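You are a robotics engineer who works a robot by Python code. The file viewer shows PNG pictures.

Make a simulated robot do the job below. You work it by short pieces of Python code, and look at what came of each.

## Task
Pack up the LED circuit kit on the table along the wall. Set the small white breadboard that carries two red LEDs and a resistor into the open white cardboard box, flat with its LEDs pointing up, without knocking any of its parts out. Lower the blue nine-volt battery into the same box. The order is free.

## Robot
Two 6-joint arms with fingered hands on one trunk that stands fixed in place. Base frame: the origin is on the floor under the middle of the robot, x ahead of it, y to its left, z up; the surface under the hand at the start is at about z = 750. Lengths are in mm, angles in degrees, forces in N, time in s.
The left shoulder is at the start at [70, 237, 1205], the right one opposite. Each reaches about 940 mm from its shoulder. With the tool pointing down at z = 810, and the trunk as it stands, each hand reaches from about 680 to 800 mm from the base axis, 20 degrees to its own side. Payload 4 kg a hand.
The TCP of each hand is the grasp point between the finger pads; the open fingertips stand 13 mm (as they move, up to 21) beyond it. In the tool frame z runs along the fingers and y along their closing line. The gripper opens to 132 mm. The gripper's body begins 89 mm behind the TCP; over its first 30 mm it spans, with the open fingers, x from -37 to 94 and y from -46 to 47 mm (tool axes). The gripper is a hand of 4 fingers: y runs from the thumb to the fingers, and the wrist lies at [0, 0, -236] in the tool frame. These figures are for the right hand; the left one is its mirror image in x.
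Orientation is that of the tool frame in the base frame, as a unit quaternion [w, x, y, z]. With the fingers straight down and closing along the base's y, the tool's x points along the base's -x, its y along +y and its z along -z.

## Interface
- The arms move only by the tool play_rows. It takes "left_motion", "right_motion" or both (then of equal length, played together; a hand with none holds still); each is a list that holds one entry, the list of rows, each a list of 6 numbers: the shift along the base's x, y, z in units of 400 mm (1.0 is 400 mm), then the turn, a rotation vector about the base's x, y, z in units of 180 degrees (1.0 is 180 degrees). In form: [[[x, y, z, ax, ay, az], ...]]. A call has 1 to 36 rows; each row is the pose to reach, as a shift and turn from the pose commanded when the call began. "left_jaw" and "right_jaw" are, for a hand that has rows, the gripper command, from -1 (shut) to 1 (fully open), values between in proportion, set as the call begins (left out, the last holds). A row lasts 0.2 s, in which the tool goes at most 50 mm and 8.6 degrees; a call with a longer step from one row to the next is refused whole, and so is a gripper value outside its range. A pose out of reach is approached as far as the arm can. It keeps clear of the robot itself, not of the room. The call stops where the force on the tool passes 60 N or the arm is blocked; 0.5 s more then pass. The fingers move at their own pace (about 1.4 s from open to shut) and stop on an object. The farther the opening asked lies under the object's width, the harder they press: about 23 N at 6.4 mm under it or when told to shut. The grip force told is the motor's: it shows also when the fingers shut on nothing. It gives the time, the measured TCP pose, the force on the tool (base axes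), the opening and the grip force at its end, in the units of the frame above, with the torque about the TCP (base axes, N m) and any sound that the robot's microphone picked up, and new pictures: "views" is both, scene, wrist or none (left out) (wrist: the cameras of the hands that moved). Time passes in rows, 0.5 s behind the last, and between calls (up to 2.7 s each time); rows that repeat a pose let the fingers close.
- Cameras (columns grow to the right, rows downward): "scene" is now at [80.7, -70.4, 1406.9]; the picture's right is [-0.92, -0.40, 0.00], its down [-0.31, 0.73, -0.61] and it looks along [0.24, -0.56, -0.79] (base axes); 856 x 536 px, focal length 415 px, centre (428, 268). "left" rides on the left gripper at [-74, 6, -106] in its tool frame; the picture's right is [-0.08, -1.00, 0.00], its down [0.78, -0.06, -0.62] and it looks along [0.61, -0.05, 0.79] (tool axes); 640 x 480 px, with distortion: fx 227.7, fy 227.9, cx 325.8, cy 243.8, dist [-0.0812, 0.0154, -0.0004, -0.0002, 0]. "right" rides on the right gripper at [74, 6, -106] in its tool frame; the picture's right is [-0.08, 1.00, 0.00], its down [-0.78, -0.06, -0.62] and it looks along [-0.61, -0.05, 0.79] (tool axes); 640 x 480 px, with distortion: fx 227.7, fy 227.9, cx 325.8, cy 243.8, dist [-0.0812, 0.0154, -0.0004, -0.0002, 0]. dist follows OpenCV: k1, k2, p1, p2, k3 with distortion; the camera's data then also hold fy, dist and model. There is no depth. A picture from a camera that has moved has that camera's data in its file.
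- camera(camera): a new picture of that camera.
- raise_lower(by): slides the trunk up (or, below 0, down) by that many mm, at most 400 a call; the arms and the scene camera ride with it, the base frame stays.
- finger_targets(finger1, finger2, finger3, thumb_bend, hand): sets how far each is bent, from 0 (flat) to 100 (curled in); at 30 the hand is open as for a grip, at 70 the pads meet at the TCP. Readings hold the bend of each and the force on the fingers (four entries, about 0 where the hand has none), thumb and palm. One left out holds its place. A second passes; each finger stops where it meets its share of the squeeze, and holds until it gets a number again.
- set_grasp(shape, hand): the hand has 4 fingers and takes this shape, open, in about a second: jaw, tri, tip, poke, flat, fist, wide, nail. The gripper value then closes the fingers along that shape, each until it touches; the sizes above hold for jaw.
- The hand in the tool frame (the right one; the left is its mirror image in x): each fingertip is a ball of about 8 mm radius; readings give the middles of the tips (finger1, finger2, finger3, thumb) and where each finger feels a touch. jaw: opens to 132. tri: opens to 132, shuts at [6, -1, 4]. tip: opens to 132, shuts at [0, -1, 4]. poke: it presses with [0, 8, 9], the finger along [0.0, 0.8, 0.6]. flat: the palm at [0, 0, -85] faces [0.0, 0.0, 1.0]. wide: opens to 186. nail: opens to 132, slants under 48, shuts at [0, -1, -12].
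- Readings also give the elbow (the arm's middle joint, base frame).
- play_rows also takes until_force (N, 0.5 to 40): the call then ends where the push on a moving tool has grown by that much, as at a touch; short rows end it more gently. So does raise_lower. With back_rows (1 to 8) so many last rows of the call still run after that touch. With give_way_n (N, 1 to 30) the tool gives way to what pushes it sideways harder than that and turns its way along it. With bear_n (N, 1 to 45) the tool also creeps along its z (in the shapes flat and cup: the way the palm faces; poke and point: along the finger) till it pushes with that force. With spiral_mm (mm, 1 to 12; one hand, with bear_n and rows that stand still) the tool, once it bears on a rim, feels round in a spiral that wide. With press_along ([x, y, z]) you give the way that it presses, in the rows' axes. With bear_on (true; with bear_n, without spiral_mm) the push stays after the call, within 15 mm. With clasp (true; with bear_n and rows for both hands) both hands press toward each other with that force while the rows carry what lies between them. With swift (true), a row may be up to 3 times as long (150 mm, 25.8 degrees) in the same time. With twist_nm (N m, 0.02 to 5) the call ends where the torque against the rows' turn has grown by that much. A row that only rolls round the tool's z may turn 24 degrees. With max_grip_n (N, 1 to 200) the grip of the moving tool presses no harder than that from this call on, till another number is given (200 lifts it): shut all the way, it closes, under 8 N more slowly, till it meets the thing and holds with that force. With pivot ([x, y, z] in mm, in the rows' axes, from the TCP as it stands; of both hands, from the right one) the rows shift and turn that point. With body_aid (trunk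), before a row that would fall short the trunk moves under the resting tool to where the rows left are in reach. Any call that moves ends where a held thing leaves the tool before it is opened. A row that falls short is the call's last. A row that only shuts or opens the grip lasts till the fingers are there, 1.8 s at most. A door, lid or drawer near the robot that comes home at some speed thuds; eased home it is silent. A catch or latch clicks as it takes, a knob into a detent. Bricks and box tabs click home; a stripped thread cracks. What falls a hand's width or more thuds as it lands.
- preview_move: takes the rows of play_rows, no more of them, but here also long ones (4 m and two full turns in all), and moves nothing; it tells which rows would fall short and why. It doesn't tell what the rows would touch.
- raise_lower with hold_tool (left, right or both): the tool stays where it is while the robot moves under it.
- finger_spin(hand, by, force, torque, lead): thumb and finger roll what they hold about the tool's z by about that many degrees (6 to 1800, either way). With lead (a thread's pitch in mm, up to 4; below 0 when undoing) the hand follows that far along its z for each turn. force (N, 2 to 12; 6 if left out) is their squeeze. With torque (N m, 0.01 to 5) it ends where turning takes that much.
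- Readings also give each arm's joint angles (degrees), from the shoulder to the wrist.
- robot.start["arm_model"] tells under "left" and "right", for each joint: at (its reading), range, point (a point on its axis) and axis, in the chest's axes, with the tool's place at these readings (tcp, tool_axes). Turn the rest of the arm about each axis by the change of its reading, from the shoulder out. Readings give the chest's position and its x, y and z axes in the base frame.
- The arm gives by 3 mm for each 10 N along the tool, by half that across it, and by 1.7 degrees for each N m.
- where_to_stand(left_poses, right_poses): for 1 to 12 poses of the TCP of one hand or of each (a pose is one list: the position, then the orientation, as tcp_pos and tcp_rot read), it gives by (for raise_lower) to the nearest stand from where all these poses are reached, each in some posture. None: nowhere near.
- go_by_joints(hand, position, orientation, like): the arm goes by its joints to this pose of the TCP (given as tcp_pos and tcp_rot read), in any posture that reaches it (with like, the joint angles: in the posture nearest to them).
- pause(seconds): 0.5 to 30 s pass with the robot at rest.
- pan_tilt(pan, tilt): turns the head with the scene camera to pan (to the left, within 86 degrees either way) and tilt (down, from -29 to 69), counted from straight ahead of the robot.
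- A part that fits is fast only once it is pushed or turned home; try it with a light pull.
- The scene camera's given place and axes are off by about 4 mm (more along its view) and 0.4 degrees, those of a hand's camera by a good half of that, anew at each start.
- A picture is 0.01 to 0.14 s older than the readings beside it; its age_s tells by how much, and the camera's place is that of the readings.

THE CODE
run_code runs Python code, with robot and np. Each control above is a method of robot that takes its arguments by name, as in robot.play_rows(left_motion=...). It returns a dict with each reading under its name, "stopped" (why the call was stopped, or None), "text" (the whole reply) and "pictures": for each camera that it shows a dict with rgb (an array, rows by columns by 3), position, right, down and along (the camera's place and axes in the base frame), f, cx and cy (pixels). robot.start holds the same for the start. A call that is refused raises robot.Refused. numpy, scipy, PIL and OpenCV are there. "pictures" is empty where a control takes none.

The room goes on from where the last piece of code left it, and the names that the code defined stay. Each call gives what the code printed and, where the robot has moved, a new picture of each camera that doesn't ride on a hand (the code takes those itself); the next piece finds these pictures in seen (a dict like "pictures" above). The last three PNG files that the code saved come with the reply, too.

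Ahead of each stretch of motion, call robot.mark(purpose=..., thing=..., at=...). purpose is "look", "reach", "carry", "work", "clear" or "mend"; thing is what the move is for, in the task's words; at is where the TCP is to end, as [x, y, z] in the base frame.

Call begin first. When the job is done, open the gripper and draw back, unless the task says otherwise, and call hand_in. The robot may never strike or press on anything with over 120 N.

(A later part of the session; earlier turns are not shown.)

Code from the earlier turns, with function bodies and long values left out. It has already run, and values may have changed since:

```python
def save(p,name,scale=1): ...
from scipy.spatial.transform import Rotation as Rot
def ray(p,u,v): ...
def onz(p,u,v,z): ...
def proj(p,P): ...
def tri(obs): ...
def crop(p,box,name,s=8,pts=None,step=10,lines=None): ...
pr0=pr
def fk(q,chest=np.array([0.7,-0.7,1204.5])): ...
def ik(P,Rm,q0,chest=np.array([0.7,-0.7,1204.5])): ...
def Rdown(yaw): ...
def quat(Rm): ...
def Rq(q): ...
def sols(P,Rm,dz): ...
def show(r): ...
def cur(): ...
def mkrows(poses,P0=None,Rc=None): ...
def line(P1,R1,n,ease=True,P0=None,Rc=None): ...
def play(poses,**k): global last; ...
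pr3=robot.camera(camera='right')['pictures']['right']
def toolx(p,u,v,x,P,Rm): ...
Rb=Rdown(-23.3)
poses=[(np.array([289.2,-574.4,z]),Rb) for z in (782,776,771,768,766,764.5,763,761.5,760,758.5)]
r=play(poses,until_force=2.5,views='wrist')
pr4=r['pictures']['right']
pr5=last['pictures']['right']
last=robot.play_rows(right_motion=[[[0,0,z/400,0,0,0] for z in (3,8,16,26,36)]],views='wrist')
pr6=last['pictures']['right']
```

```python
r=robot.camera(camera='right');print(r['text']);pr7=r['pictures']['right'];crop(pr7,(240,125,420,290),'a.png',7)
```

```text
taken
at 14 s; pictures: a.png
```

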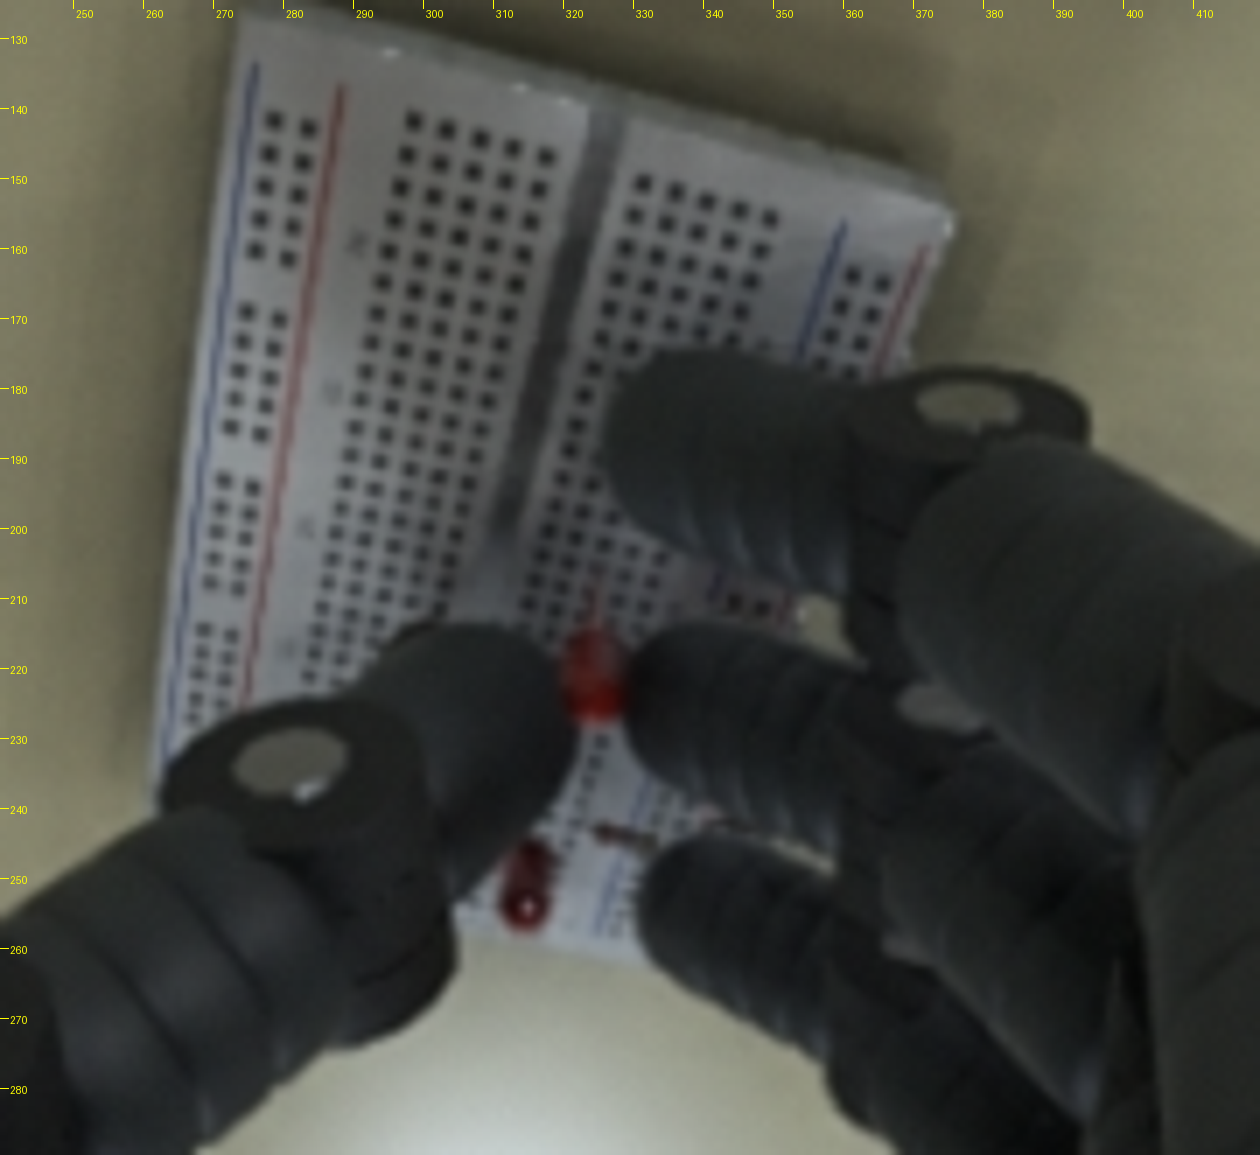

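```python
robot.mark(purpose='mend',thing='breadboard',at=[288,-575,778])
last=robot.play_rows(right_motion=[[[0,0,0,0,0,0]]],right_jaw=0.1,views='wrist');show(last)
pr8=robot.camera(camera='right')['pictures']['right'];crop(pr8,(240,115,420,290),'a.png',7)
```

```text
stopped None
clock 15.1
right_tcp_pos [287.9, -575.4, 777.9]
right_tcp_rot [0.0, 0.205, 0.979, -0.003]
right_contact_force [-0.5, -0.2, 0.1]
right_ft_torque [-0.01, 0.0, -0.01]
right_finger_gap 73.1
right_finger_force 0.0
right_shape jaw
right_bend [48.0, 48.0, 48.0, 48.0]
right_finger forces [0.0, 0.1, 0.0, 0.1, 0.0, 0.0]
right_fingertips [[23.0, 43.7, 5.3], [0.5, 43.4, 5.8], [-23.1, 43.9, 5.8], [0.0, -45.9, 4.4]]
right_joint angles [-26.1, 52.7, 0.0, 84.4, -125.4, 60.6, 108.7]
chest position [-0.1, 0.8, 1406.9]
  + left_mean force [-0.01, 0.09, -0.15]
  + right_mean force [-0.03, 0.14, 0.16]
  + right joints allow a turn about the tool's z of [60.0, -280.0]
at 15 s; pictures: scene, a.png
```

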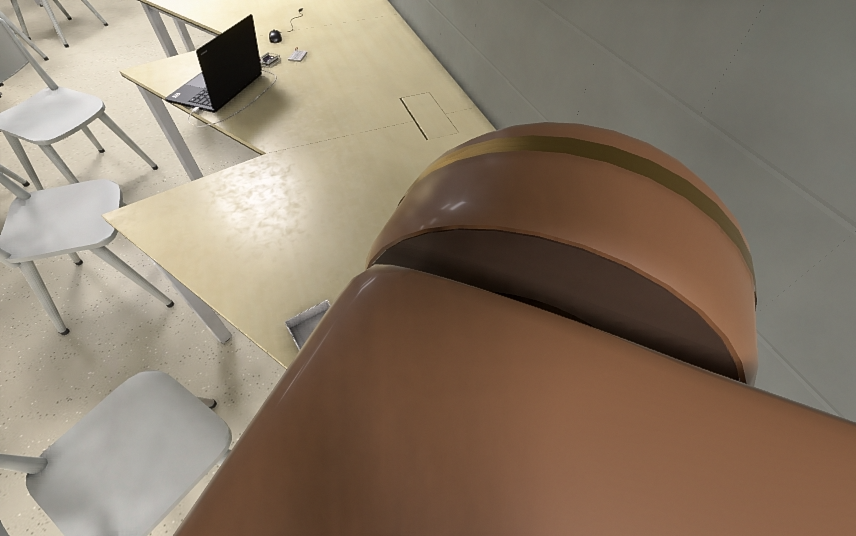

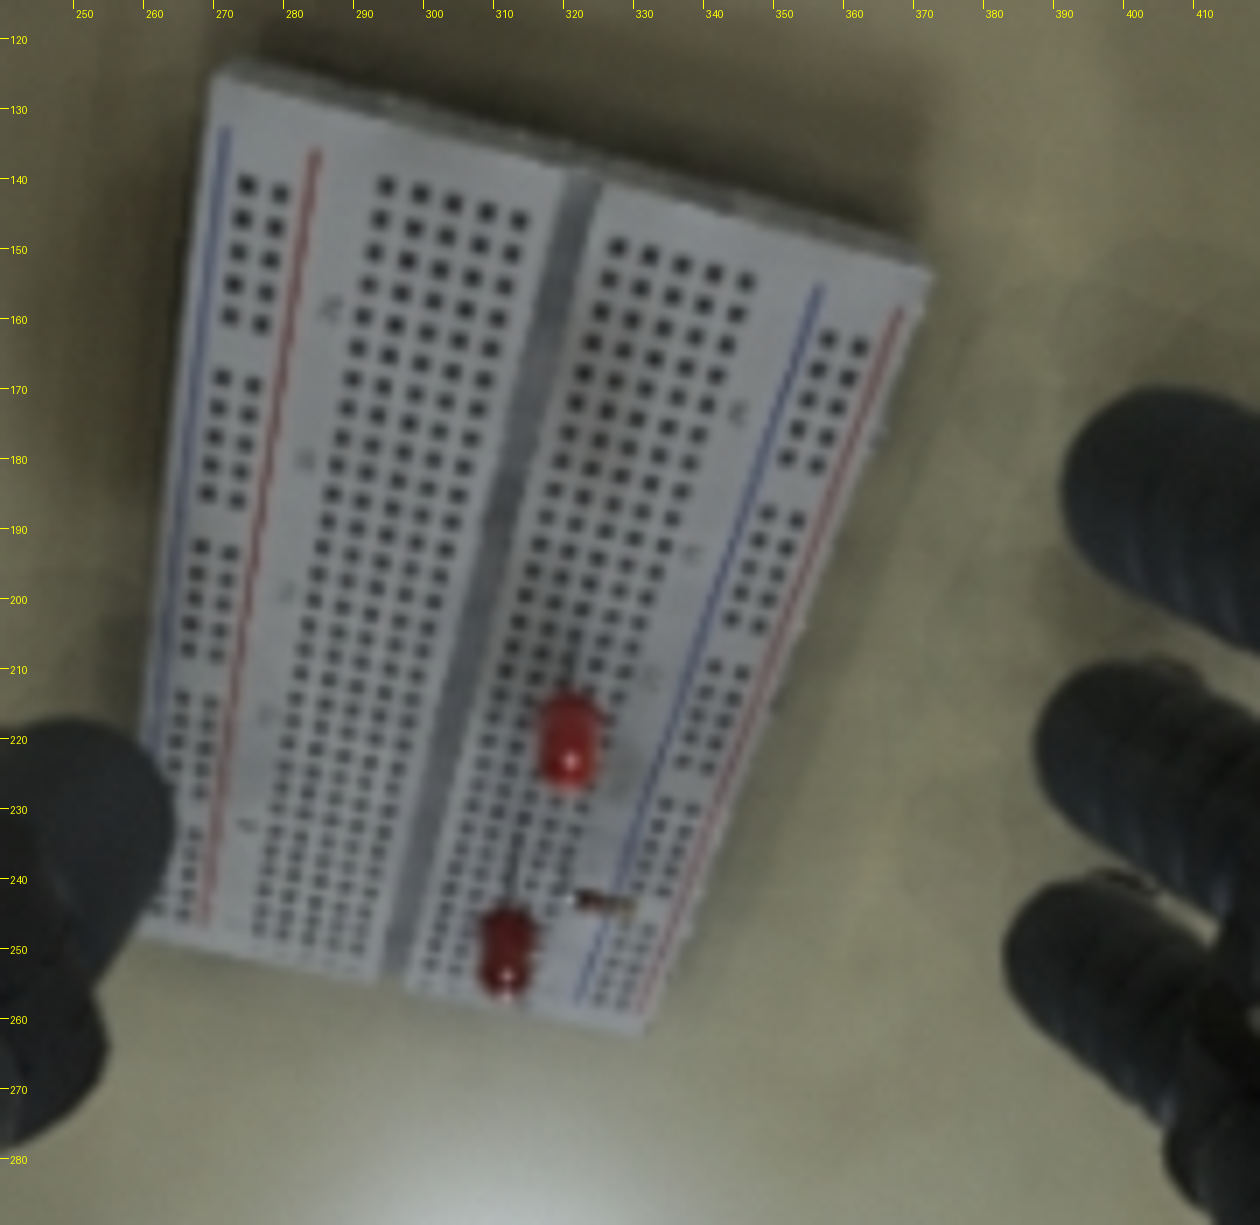

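```python
P,Rm=cur()
def boardframe(p,c,z=759):
    bb=np.array([onz(p,*q,z) for q in c]);d=(bb[3]+bb[2]-bb[0]-bb[1]);e=(bb[1]+bb[2]-bb[0]-bb[3])
    yaw=(np.degrees(np.arctan2(d[1],d[0]))+np.degrees(np.arctan2(e[1],e[0]))-90)/2
    print('centre',bb.mean(0),'yaw',round(yaw,1),[round(float(np.linalg.norm(bb[i]-bb[(i+1)%4])),1) for i in range(4)])
    return bb.mean(0),Rot.from_euler('z',yaw,degrees=True).as_matrix()
c5=[(262,161.3),(374.8,152.5),(368.3,273.3),(289.5,276.8)]
c,Rz=boardframe(pr5,c5)
for nm,q,z in [('led1',(340,239),772),('led2',(341.5,270),772),('res',(355.5,257.5),762)]: print(nm,Rz.T@(onz(pr5,*q,z)-c))
c8=[(269.7,125),(373,153.7),(331.7,262.3),(255.3,247.3)]
cb,Rz=boardframe(pr8,c8)
for nm,q,z in [('led1',(320.7,220.5),772),('led2',(312,250.5),772),('res',(326,243.5),762)]: print(nm,Rz.T@(onz(pr8,*q,z)-cb))
print('nail f2',toolx(pr8,405,209,5,P,Rm),'thumb nail',toolx(pr3,231,221,6,np.array([287.7,-576.7,787.6]),Rq([-0.002,0.203,0.979,0.001])))
crop(pr8,(200,195,290,285),'a.png',10)
```

```text
centre [ 287.5 -576.9  759. ] yaw -23.7 [54.5, 81.1, 54.9, 80.8]
led1 [-0.2  8.8 13. ]
led2 [23.1  8.8 13. ]
res [22.6 18.1  3. ]
centre [ 278.5 -582.8  759. ] yaw -43.0 [55.2, 81.4, 56.1, 82.0]
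led1 [-0.7  9.4 13. ]
led2 [22.5  9.6 13. ]
res [22.3 18.7  3. ]
nail f2 [ 5.  47.6  9.7] thumb nail [  6.  -56.2   9.9]
at 15 s; pictures: a.png
```

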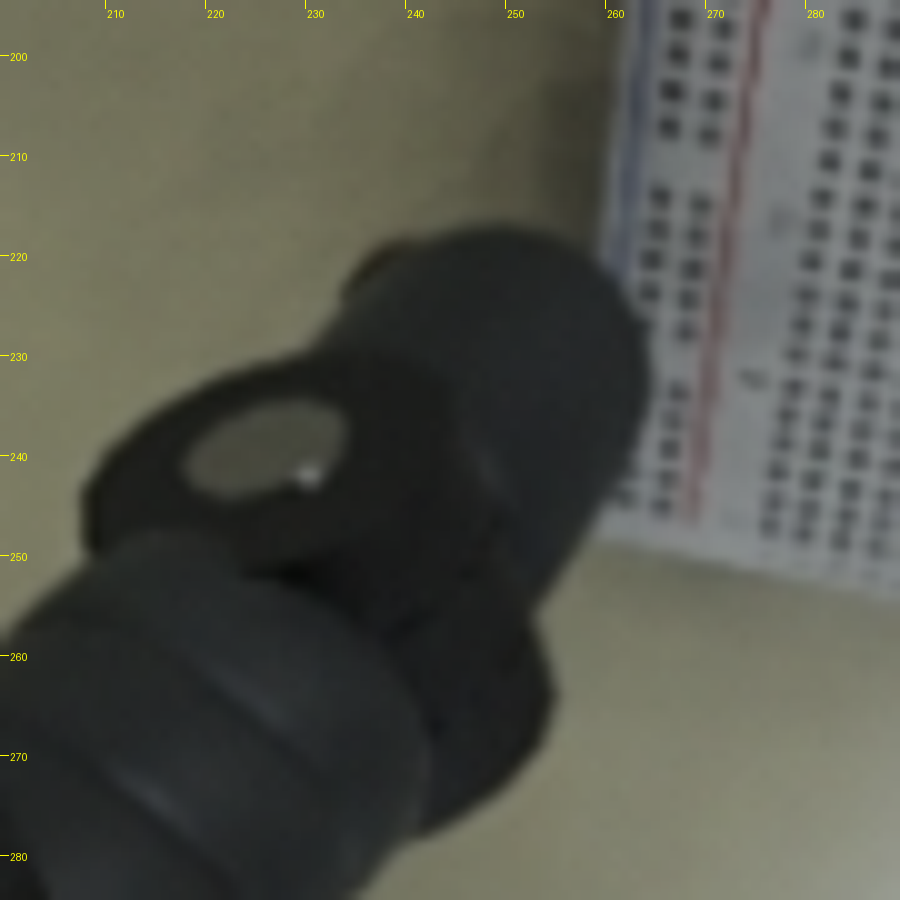

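```python
def Rroll(yaw,roll): return Rdown(yaw)@Rot.from_euler('x',-roll,degrees=True).as_matrix()
Rb=Rroll(-43,1.7)
robot.mark(purpose='mend',thing='breadboard',at=[279.2,-582.1,763])
poses=line([279.2,-582.1,778],Rb,4)+[(np.array([279.2,-582.1,z]),Rb) for z in (773,768.5,765.5)]
r=play(poses,until_force=3,views='wrist')
pr9=r['pictures']['right'];crop(pr9,(190,125,470,310),'a.png',5)
```

```text
stopped None
clock 16.9
right_tcp_pos [279.3, -581.3, 765.3]
right_tcp_rot [0.006, 0.364, 0.931, 0.012]
right_contact_force [-0.2, -0.3, -0.1]
right_ft_torque [0.01, -0.01, 0.02]
right_finger_gap 73.2
right_finger_force 0.0
right_shape jaw
right_bend [48.0, 48.0, 48.0, 48.0]
right_finger forces [0.0, 0.0, 0.0, 0.1, 0.0, 0.0]
right_fingertips [[23.0, 43.7, 5.3], [0.5, 43.4, 5.8], [-23.1, 43.9, 5.8], [0.0, -45.9, 4.4]]
right_joint angles [-26.6, 52.3, 0.0, 81.3, -122.4, 57.3, 123.9]
chest position [-0.1, 0.8, 1407.0]
  + right joints allow a turn about the tool's z of [40.0, -290.0]
at 17 s; pictures: scene, a.png
```

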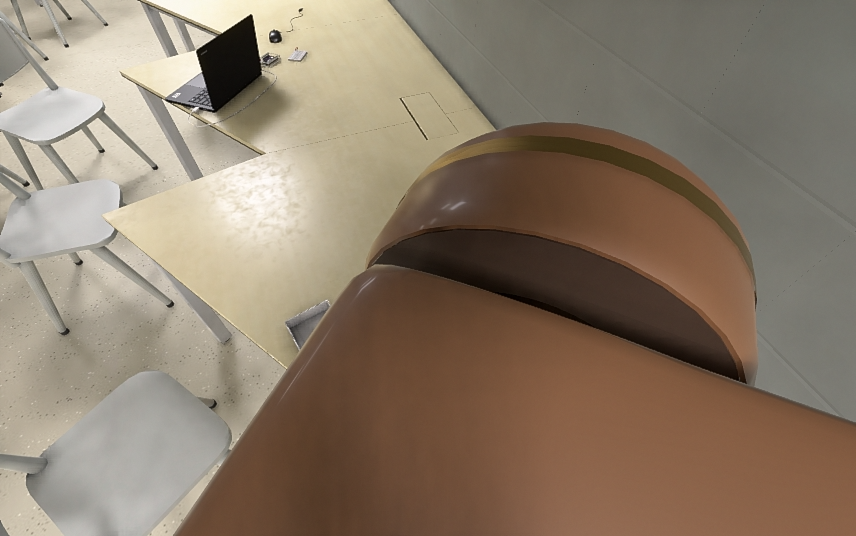

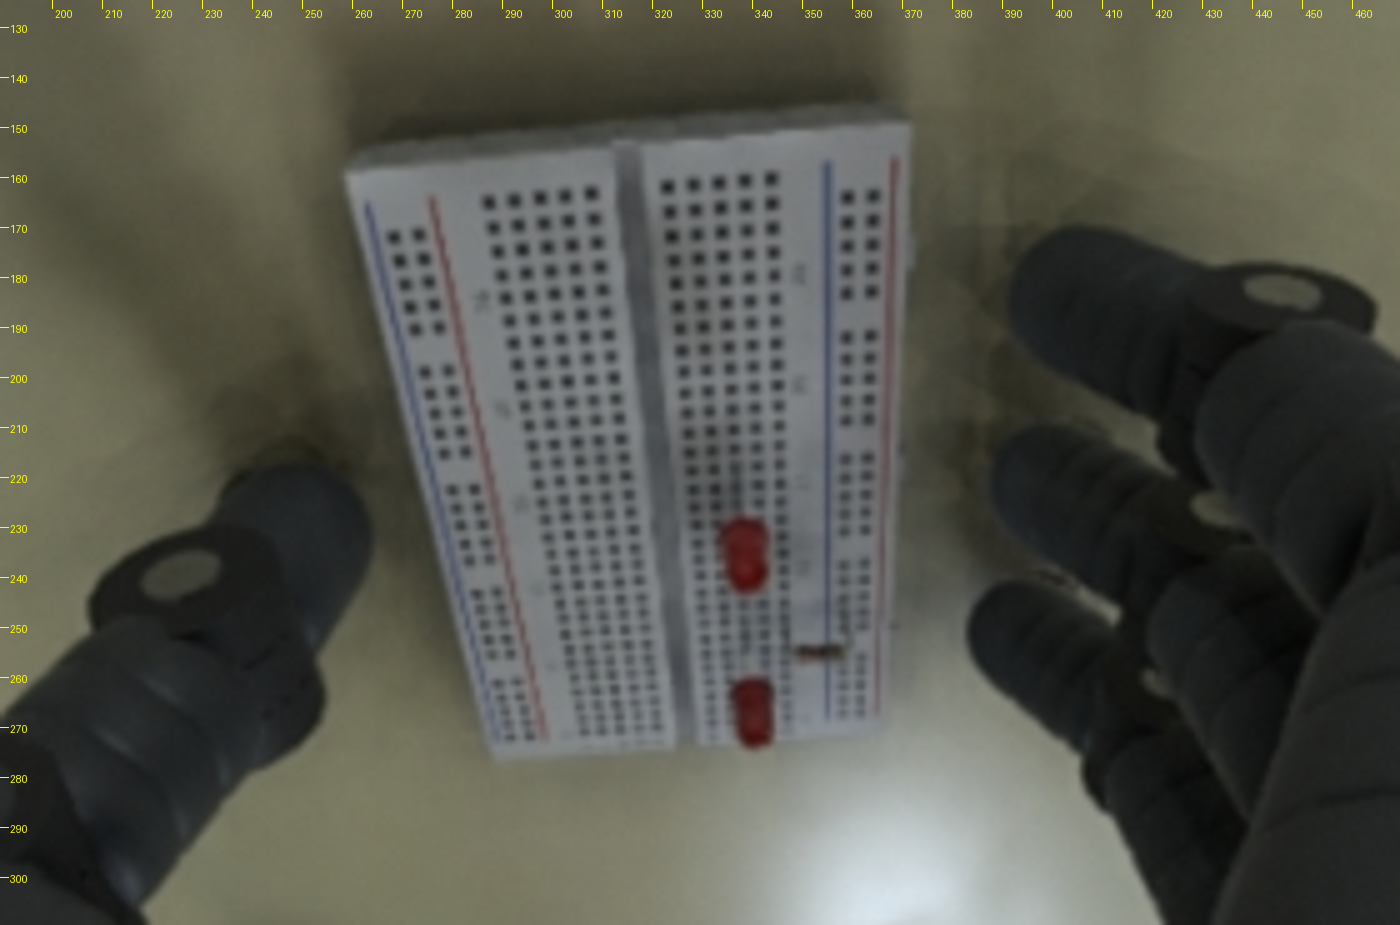

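```python
d=-1.2*Rb[:,1];d[2]=0
last=robot.play_rows(right_motion=[[[d[0]/400,d[1]/400,0,0,0,0]]*4],bear_n=4);show(last)
```

```text
stopped None
clock 18.0
right_tcp_pos [280.6, -582.1, 763.8]
right_tcp_rot [0.005, 0.363, 0.932, 0.009]
right_contact_force [-0.3, 1.0, 3.6]
right_ft_torque [-0.14, 0.12, -0.01]
right_finger_gap 72.8
right_finger_force 0.2
right_shape jaw
right_bend [48.0, 48.0, 48.0, 48.0]
right_finger forces [0.0, 0.1, 0.0, 0.1, 3.6, 0.0]
right_fingertips [[23.0, 43.7, 5.3], [0.5, 43.4, 5.8], [-23.1, 43.9, 5.8], [0.0, -45.9, 4.4]]
right_joint angles [-26.4, 52.1, 0.0, 81.1, -122.9, 57.6, 123.9]
chest position [0.2, -0.4, 1405.5]
  + left_mean force [-0.02, -0.15, -0.27]
  + right_mean force [0.79, 0.18, 3.75]
  + right_touch [None, None, None, [1.0, -50.8, 13.8]]
  + right joints allow a turn about the tool's z of [40.0, -290.0]
at 18 s; pictures: scene
```

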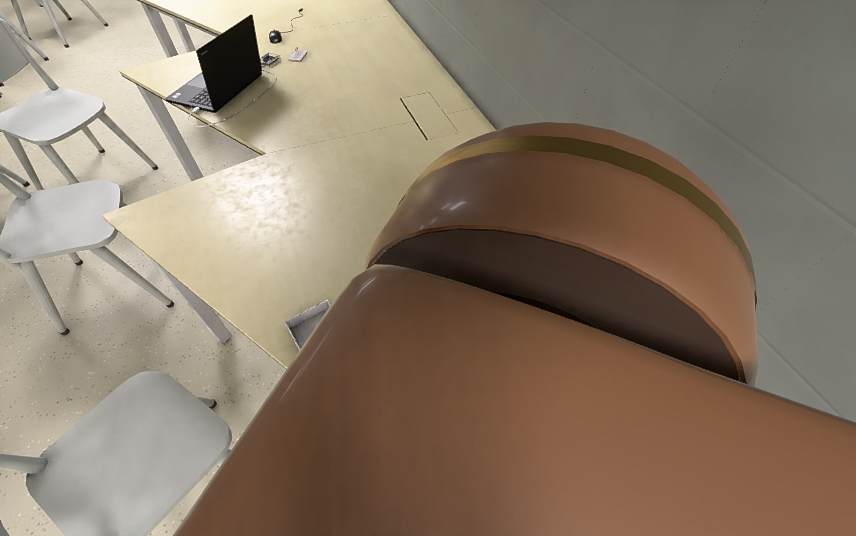

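```python
last=robot.play_rows(right_motion=[[[0,0,0,0,0,0]]*3],right_jaw=-0.30,max_grip_n=7,bear_n=4,views='wrist');show(last)
pr10=last['pictures']['right'];crop(pr10,(190,125,470,310),'a.png',5)
```

```text
stopped None
clock 19.4
right_tcp_pos [280.2, -581.8, 763.8]
right_tcp_rot [0.006, 0.364, 0.931, 0.011]
right_contact_force [-0.7, -0.2, 4.0]
right_ft_torque [0.0, 0.04, 0.01]
right_finger_gap 51.9
right_finger_force 7.0
right_shape jaw
right_bend [55.0, 55.0, 55.0, 53.0]
right_finger forces [1.9, 1.8, 1.8, 0.0, 7.2, 0.0]
right_fingertips [[23.4, 33.2, 5.1], [-0.2, 33.1, 4.8], [-23.1, 32.7, 4.5], [-0.2, -35.7, 3.3]]
right_joint angles [-26.6, 52.2, 0.0, 81.2, -122.6, 57.3, 123.9]
chest position [0.2, -0.6, 1405.5]
  + left_mean force [0.08, 0.1, -0.13]
  + right_mean force [0.05, -0.56, 2.96]
  + right_touch [[23.8, 26.2, 5.9], [-0.2, 26.1, 6.4], [-23.5, 26.2, 6.2], [-0.1, -32.3, 7.4]]
  + right joints allow a turn about the tool's z of [40.0, -290.0]
at 19 s; pictures: scene, a.png
```

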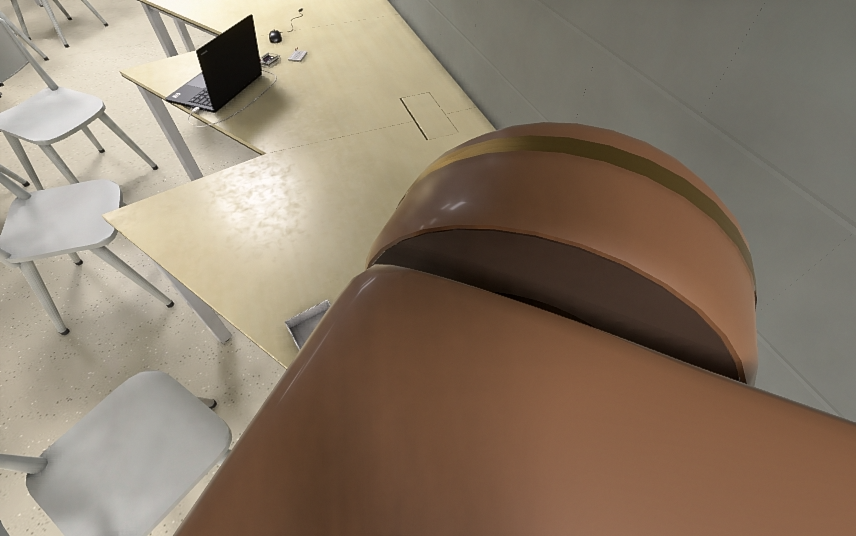

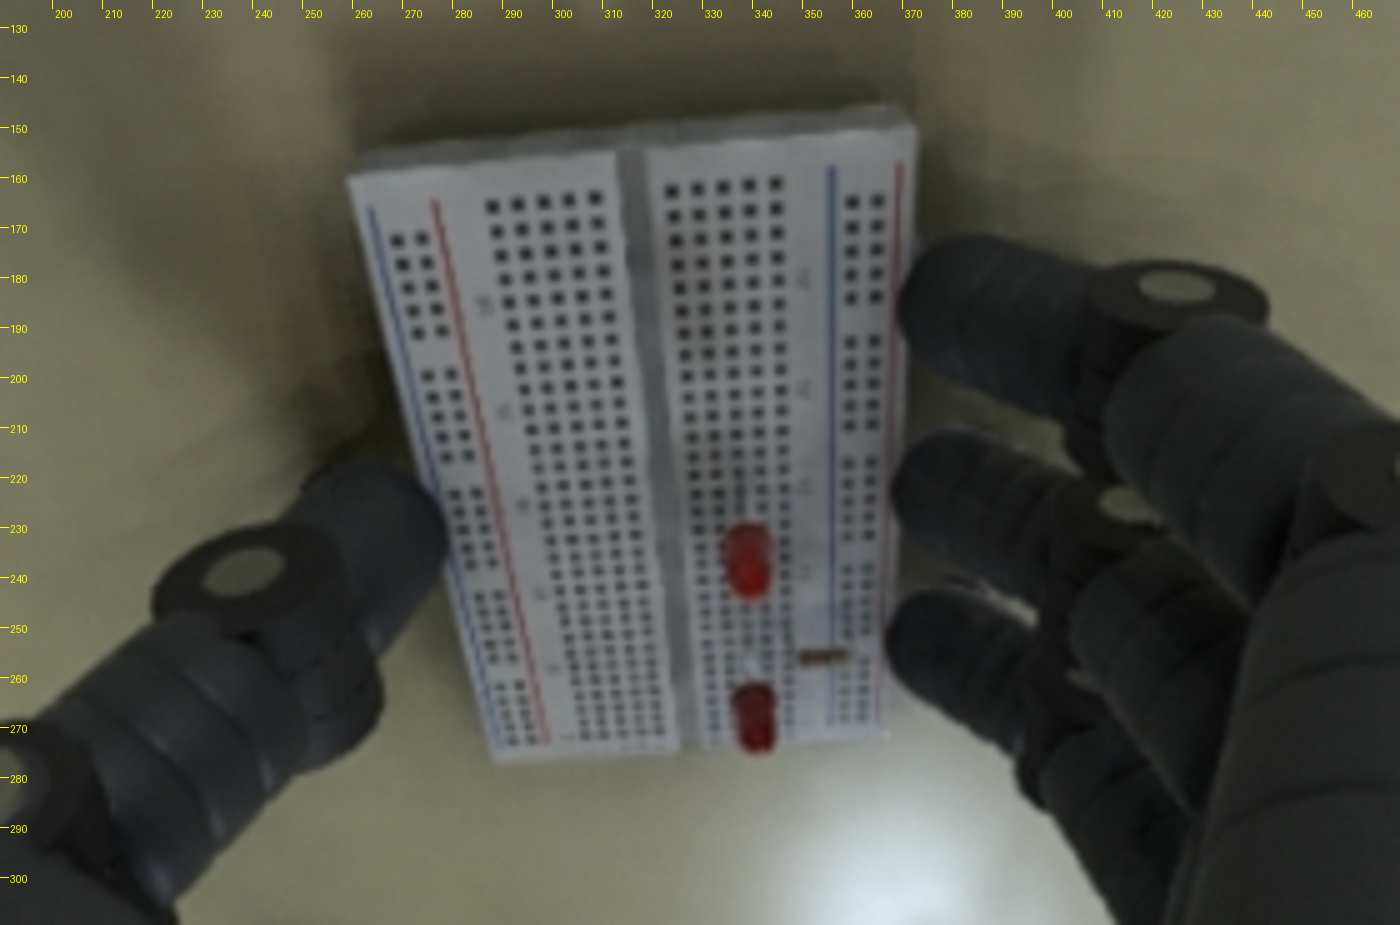

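```python
robot.mark(purpose='carry',thing='breadboard',at=[465,-378,768])
last=robot.play_rows(right_motion=[[[0,0,z/400,0,0,0] for z in (2,5,8,11)]],views='wrist');show(last)
pr11=last['pictures']['right'];crop(pr11,(190,125,470,310),'a.png',5)
```

```text
stopped stopped in row 4 (right hand): the held thing left the tool; the commanded pose is now the measured one
clock 21.0
right_tcp_pos [278.5, -582.0, 772.8]
right_tcp_rot [0.006, 0.364, 0.931, 0.012]
right_contact_force [0.1, 0.5, -0.9]
right_ft_torque [0.0, 0.03, -0.01]
right_finger_gap 45.7
right_finger_force 0.0
right_shape jaw
right_bend [56.0, 56.0, 56.0, 56.0]
right_finger forces [0.0, 0.0, 0.1, 0.0, 0.0, 0.1]
right_fingertips [[23.0, 31.1, 5.2], [0.0, 30.4, 5.2], [-22.8, 31.6, 5.7], [-0.5, -31.8, 3.1]]
right_joint angles [-28.2, 54.2, 0.0, 83.0, -121.1, 56.8, 125.3]
chest position [-0.0, -0.5, 1405.2]
  + right joints allow a turn about the tool's z of [40.0, -290.0]
  + stopped in row 4 (right hand) the held thing left the tool; the commanded pose is now the measured one
at 21 s; pictures: scene, a.png
```

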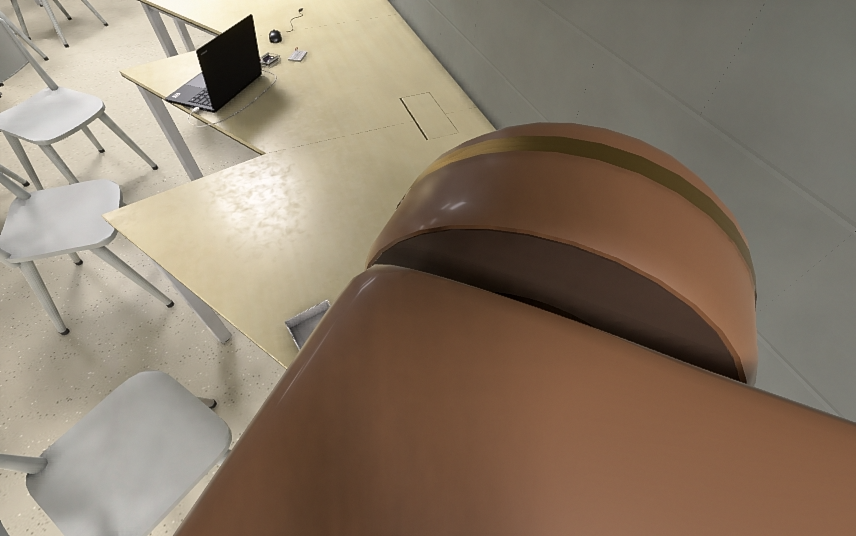

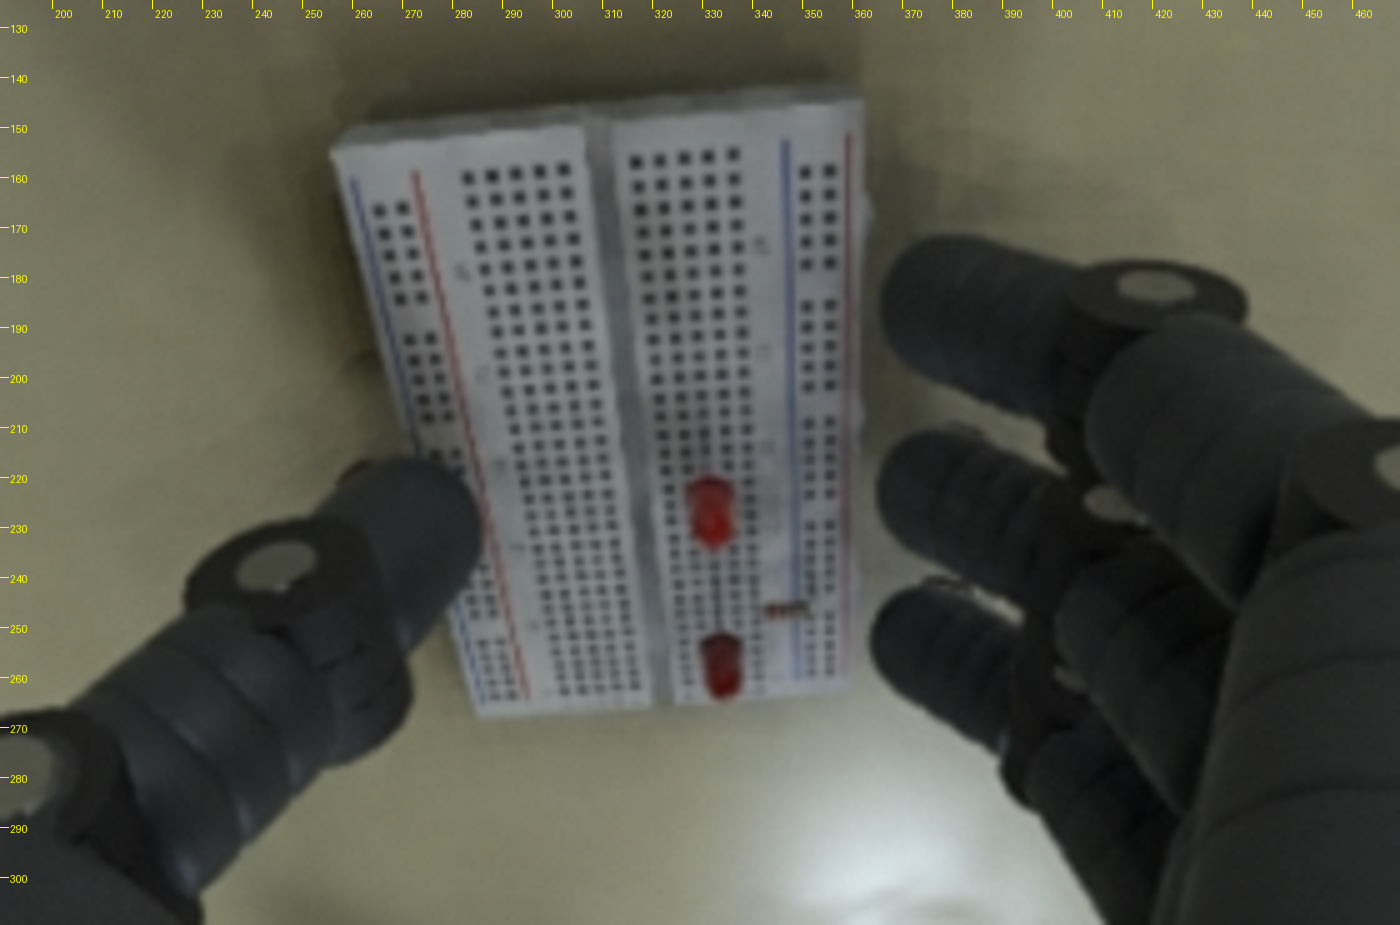

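```python
campos=np.array([74,6,-106.]);cr=np.array([-0.0779,0.997,0.0]);cd=np.array([-0.785,-0.0611,-0.6165]);ca=np.array([-0.6147,-0.0483,0.7874])
tc=dict(position=campos,right=cr,down=cd,along=ca,f=227.7,fy=227.9,cx=325.8,cy=243.8,dist=pr0['dist'])
def onx(u,v,x):
    o,d=ray(tc,u,v);return o+d*(x-o[0])/d[0]
data={30:dict(f=((481.8,183.8),(500.8,225)),t=((187.3,242.3),(181,285)),ft=74,tt=-75.7),
48:dict(f=((445.6,182.7),(498.3,224.3)),t=((225.8,239.3),(172,286)),ft=43.8,tt=-46),
56:dict(f=((421,181.8),None),t=((245,237.3),None),ft=31,tt=-31.8),
61:dict(f=((405.7,181.8),(463.3,217.5)),t=((260.7,235.7),(200,275.3)),ft=22.8,tt=-22.2),
69:dict(f=((377.7,182.5),None),t=((281,233.3),None),ft=8,tt=-10.5)}
for xf,xt in((31,9),(32,10),(33,11)):
  print(xf,xt)
  for b,D_ in data.items():
    f=onx(*D_['f'][0],xf);t=onx(*D_['t'][0],xt)
    df=np.array([D_['ft'],5.1])-f[1:];dt=np.array([D_['tt'],3.2])-t[1:]
    print(b,'f dip',f[1:],'len',round(np.linalg.norm(df),1),'slant',round(np.degrees(np.arctan2(-df[0],df[1])),1),'| t dip',t[1:],'len',round(np.linalg.norm(dt),1),'slant',round(np.degrees(np.arctan2(dt[0],dt[1])),1),
      '| pip',onx(*D_['f'][1],xf+1)[1:] if D_['f'][1] else '',onx(*D_['t'][1],xt+1)[1:] if D_['t'][1] else '')
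pr12=robot.camera(camera='right')['pictures']['right']
c11=[(255.7,154.5),(362.3,144.5),(359.8,263),(285,268.3)]
cb,Rz=boardframe(pr11,c11,758.5)
crop(pr12,(190,125,470,310),'a.png',5)
```

```text
31 9
30 f dip [ 70.5 -15.5] len 20.9 slant -9.7 | t dip [-72.  -14.2] len 17.8 slant -12.1 | pip [ 58.4 -48.1] [-58.5 -45.5]
48 f dip [ 55.6 -12.5] len 21.2 slant 33.8 | t dip [-50.6 -13.9] len 17.7 slant 15.2 | pip [ 57.9 -47.6] [-62.4 -45.9]
56 f dip [ 45.4 -10.2] len 21.0 slant 43.3 | t dip [-40.5 -13.2] len 18.6 slant 28.0 | pip  
61 f dip [38.7 -9.2] len 21.4 slant 48.1 | t dip [-32.4 -12.8] len 18.9 slant 32.5 | pip [ 48.7 -42.6] [-52.4 -40.3]
69 f dip [26.3 -8.1] len 22.6 slant 54.2 | t dip [-22.  -11.8] len 18.9 slant 37.4 | pip  
32 10
30 f dip [ 69.  -17.6] len 23.3 slant -12.5 | t dip [-70.8 -15.7] len 19.5 slant -14.7 | pip [ 57.2 -49.5] [-57.5 -46.4]
48 f dip [ 54.5 -14.7] len 22.5 slant 28.3 | t dip [-49.8 -15.3] len 18.9 slant 11.5 | pip [ 56.6 -49. ] [-61.3 -46.8]
56 f dip [ 44.5 -12.4] len 22.1 slant 37.6 | t dip [-39.8 -14.7] len 19.6 slant 24.2 | pip  
61 f dip [ 38.  -11.5] len 22.5 slant 42.5 | t dip [-31.8 -14.2] len 19.8 slant 28.8 | pip [ 47.7 -44.1] [-51.5 -41.4]
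69 f dip [ 25.8 -10.4] len 23.6 slant 49.0 | t dip [-21.5 -13.3] len 19.8 slant 33.8 | pip  
33 11
30 f dip [ 67.5 -19.8] len 25.7 slant -14.7 | t dip [-69.6 -17.1] len 21.2 slant -16.8 | pip [ 55.9 -50.9] [-56.5 -47.4]
48 f dip [ 53.3 -16.9] len 24.0 slant 23.4 | t dip [-48.9 -16.7] len 20.1 slant 8.3 | pip [ 55.4 -50.4] [-60.3 -47.7]
56 f dip [ 43.6 -14.6] len 23.4 slant 32.5 | t dip [-39.1 -16.1] len 20.6 slant 20.7 | pip  
61 f dip [ 37.2 -13.7] len 23.7 slant 37.5 | t dip [-31.2 -15.6] len 20.9 slant 25.5 | pip [ 46.7 -45.6] [-50.6 -42.4]
69 f dip [ 25.3 -12.7] len 24.8 slant 44.3 | t dip [-21.1 -14.7] len 20.8 slant 30.6 | pip  
centre [ 274.4 -585.3  758.5] yaw -42.8 [55.4, 82.7, 55.0, 82.3]
at 21 s; pictures: a.png
```

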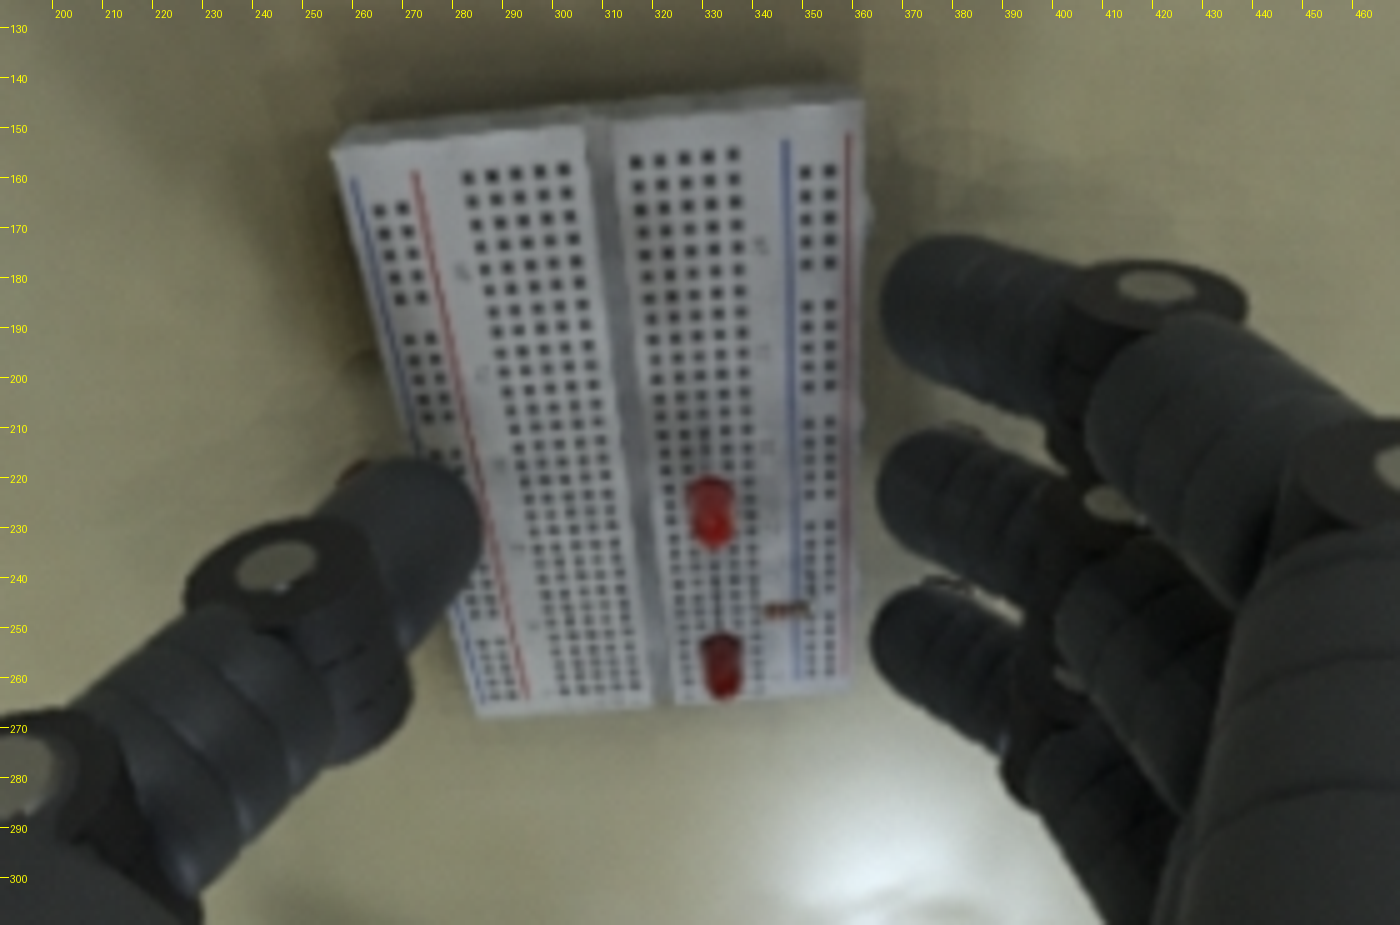

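```python
robot.mark(purpose='mend',thing='breadboard',at=[293,-565,763])
last=robot.finger_targets(thumb_bend=35,hand='right');show(last)
pr13=robot.camera(camera='right')['pictures']['right'];crop(pr13,(150,195,270,315),'a.png',8,pts=proj(tc,last['right_fingertips'])[3:])
```

```text
stopped None
clock 22.2
right_tcp_pos [278.5, -582.0, 772.8]
right_tcp_rot [0.006, 0.364, 0.931, 0.012]
right_contact_force [0.5, 0.6, 0.6]
right_ft_torque [0.01, 0.0, 0.0]
right_finger_gap 70.7
right_finger_force 0.0
right_shape fingers
right_bend [56.0, 56.0, 56.0, 47.0]
right_finger forces [0.0, 0.0, 0.0, 0.1, 0.0, 0.1]
right_fingertips [[23.0, 31.1, 5.2], [0.0, 30.4, 5.2], [-22.8, 31.6, 5.7], [0.0, -51.7, 4.0]]
right_joint angles [-28.2, 54.1, 0.0, 83.0, -121.1, 56.8, 125.3]
chest position [-0.0, -0.5, 1405.2]
  + left_mean force [-0.26, 0.08, -0.1]
  + right_mean force [0.06, 0.03, 0.01]
at 22 s; pictures: scene, a.png
```

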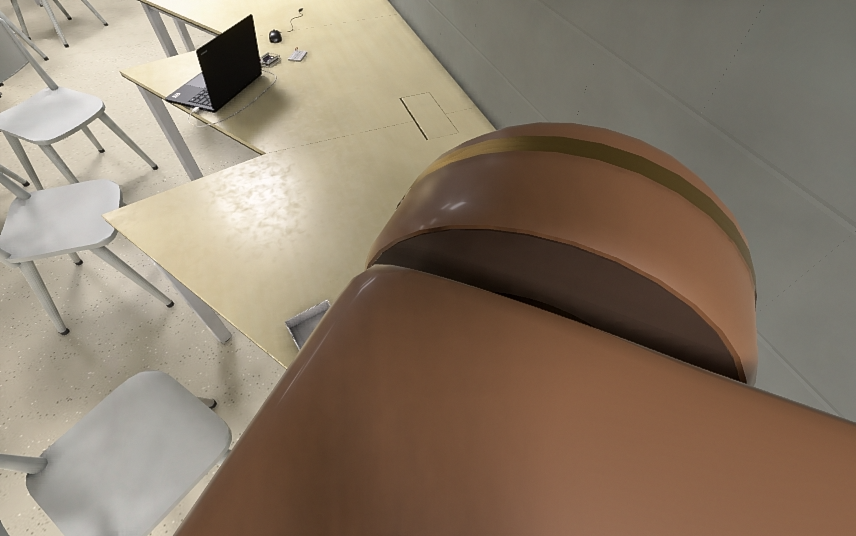

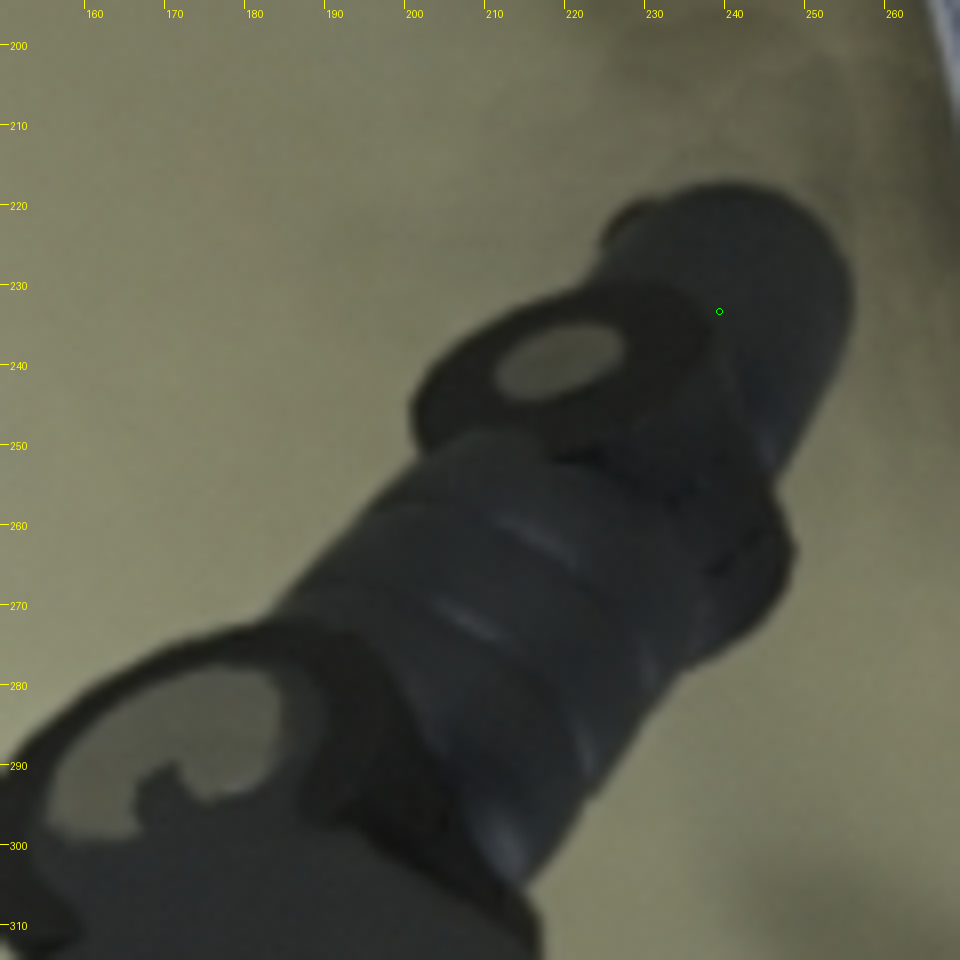

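```python
pr13=robot.camera(camera='right')['pictures']['right'];crop(pr13,(150,195,270,315),'a.png',8,pts=proj(tc,[[0,y,3.3] for y in (-52,-60,-68)]))
```

```text
at 22 s; pictures: a.png
```

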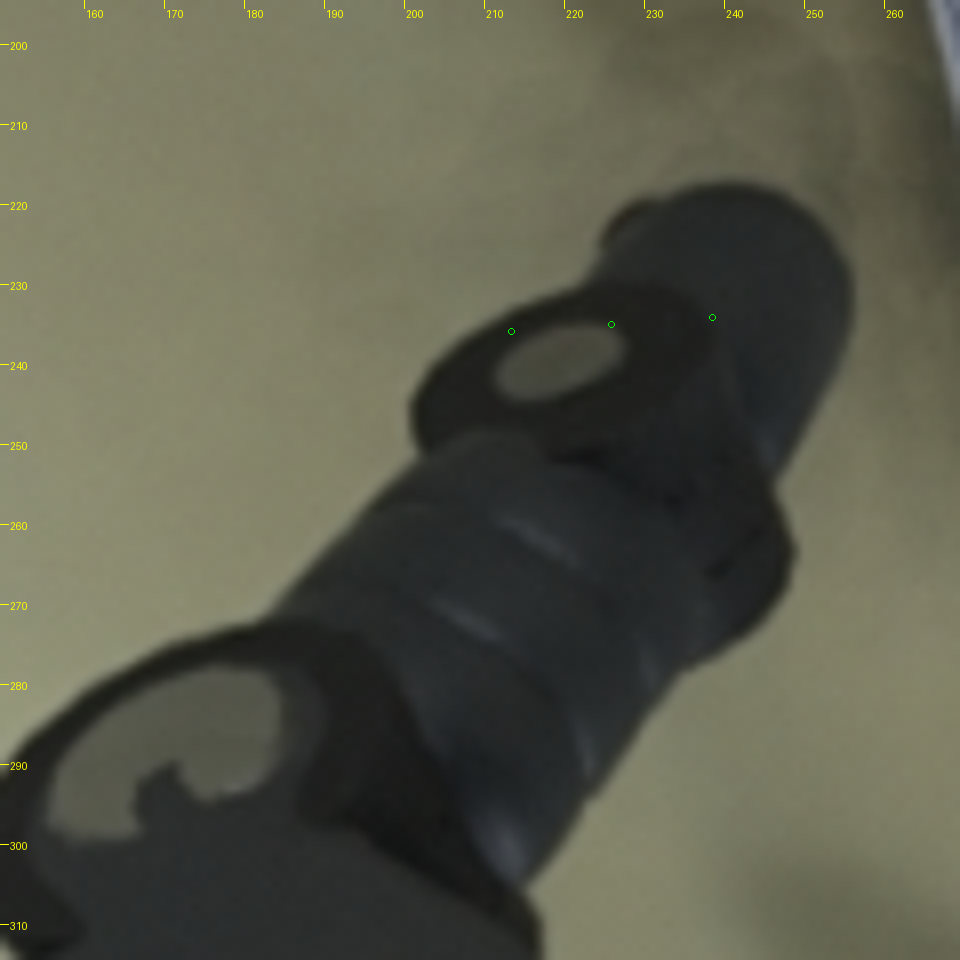

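```python
last=robot.pause(seconds=0.5);show(last)
```

```text
stopped None
clock 22.7
right_tcp_pos [278.5, -582.0, 772.8]
right_tcp_rot [0.006, 0.364, 0.931, 0.012]
right_contact_force [-0.3, 0.3, -0.3]
right_ft_torque [0.02, -0.03, 0.03]
right_finger_gap 75.7
right_finger_force 0.0
right_shape fingers
right_bend [56.0, 56.0, 56.0, 45.0]
right_finger forces [0.1, 0.0, 0.0, 0.0, 0.0, 0.0]
right_fingertips [[23.0, 31.1, 5.2], [0.0, 30.4, 5.2], [-22.8, 31.6, 5.7], [0.4, -57.2, 4.0]]
right_joint angles [-28.2, 54.1, 0.0, 83.0, -121.1, 56.8, 125.3]
chest position [-0.0, -0.5, 1405.2]
  + left_mean force [-0.08, -0.11, 0.16]
  + right_mean force [-0.01, 0.39, 0.09]
at 23 s; pictures: scene
```

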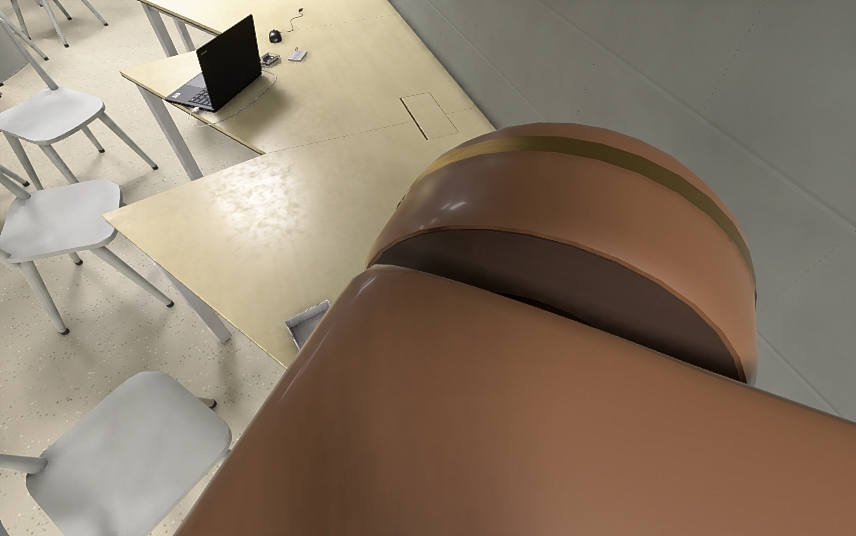

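```python
P,Rm=cur()
Rb=Rroll(-42.8,1.7);ey=Rdown(-42.8)[:,1];ex=Rdown(-42.8)[:,0]
tgt=cb+ey*22.5;tgt[2]=766.5;print(tgt)
r=play(line(tgt,Rb,8),until_force=2.5,views='wrist')
pr14=r['pictures']['right'];crop(pr14,(150,125,430,315),'a.png',5,pts=proj(tc,last['right_fingertips']))
```

```text
[ 289.7 -568.8  766.5]
stopped None
clock 24.8
right_tcp_pos [290.2, -567.5, 767.7]
right_tcp_rot [0.006, 0.364, 0.931, 0.012]
right_contact_force [0.4, -0.4, 0.8]
right_ft_torque [-0.01, 0.0, 0.0]
right_finger_gap 90.9
right_finger_force 0.0
right_shape fingers
right_bend [56.0, 56.0, 56.0, 36.0]
right_finger forces [0.0, 0.0, 0.0, 0.0, 0.0, 0.0]
right_fingertips [[23.0, 31.1, 5.2], [0.0, 30.4, 5.2], [-22.8, 31.6, 5.7], [0.5, -72.8, 3.0]]
right_joint angles [-25.3, 51.1, 0.0, 82.9, -124.6, 59.3, 125.7]
chest position [-0.0, -0.5, 1405.2]
  + right joints allow a turn about the tool's z of [40.0, -290.0]
at 25 s; pictures: scene, a.png
```

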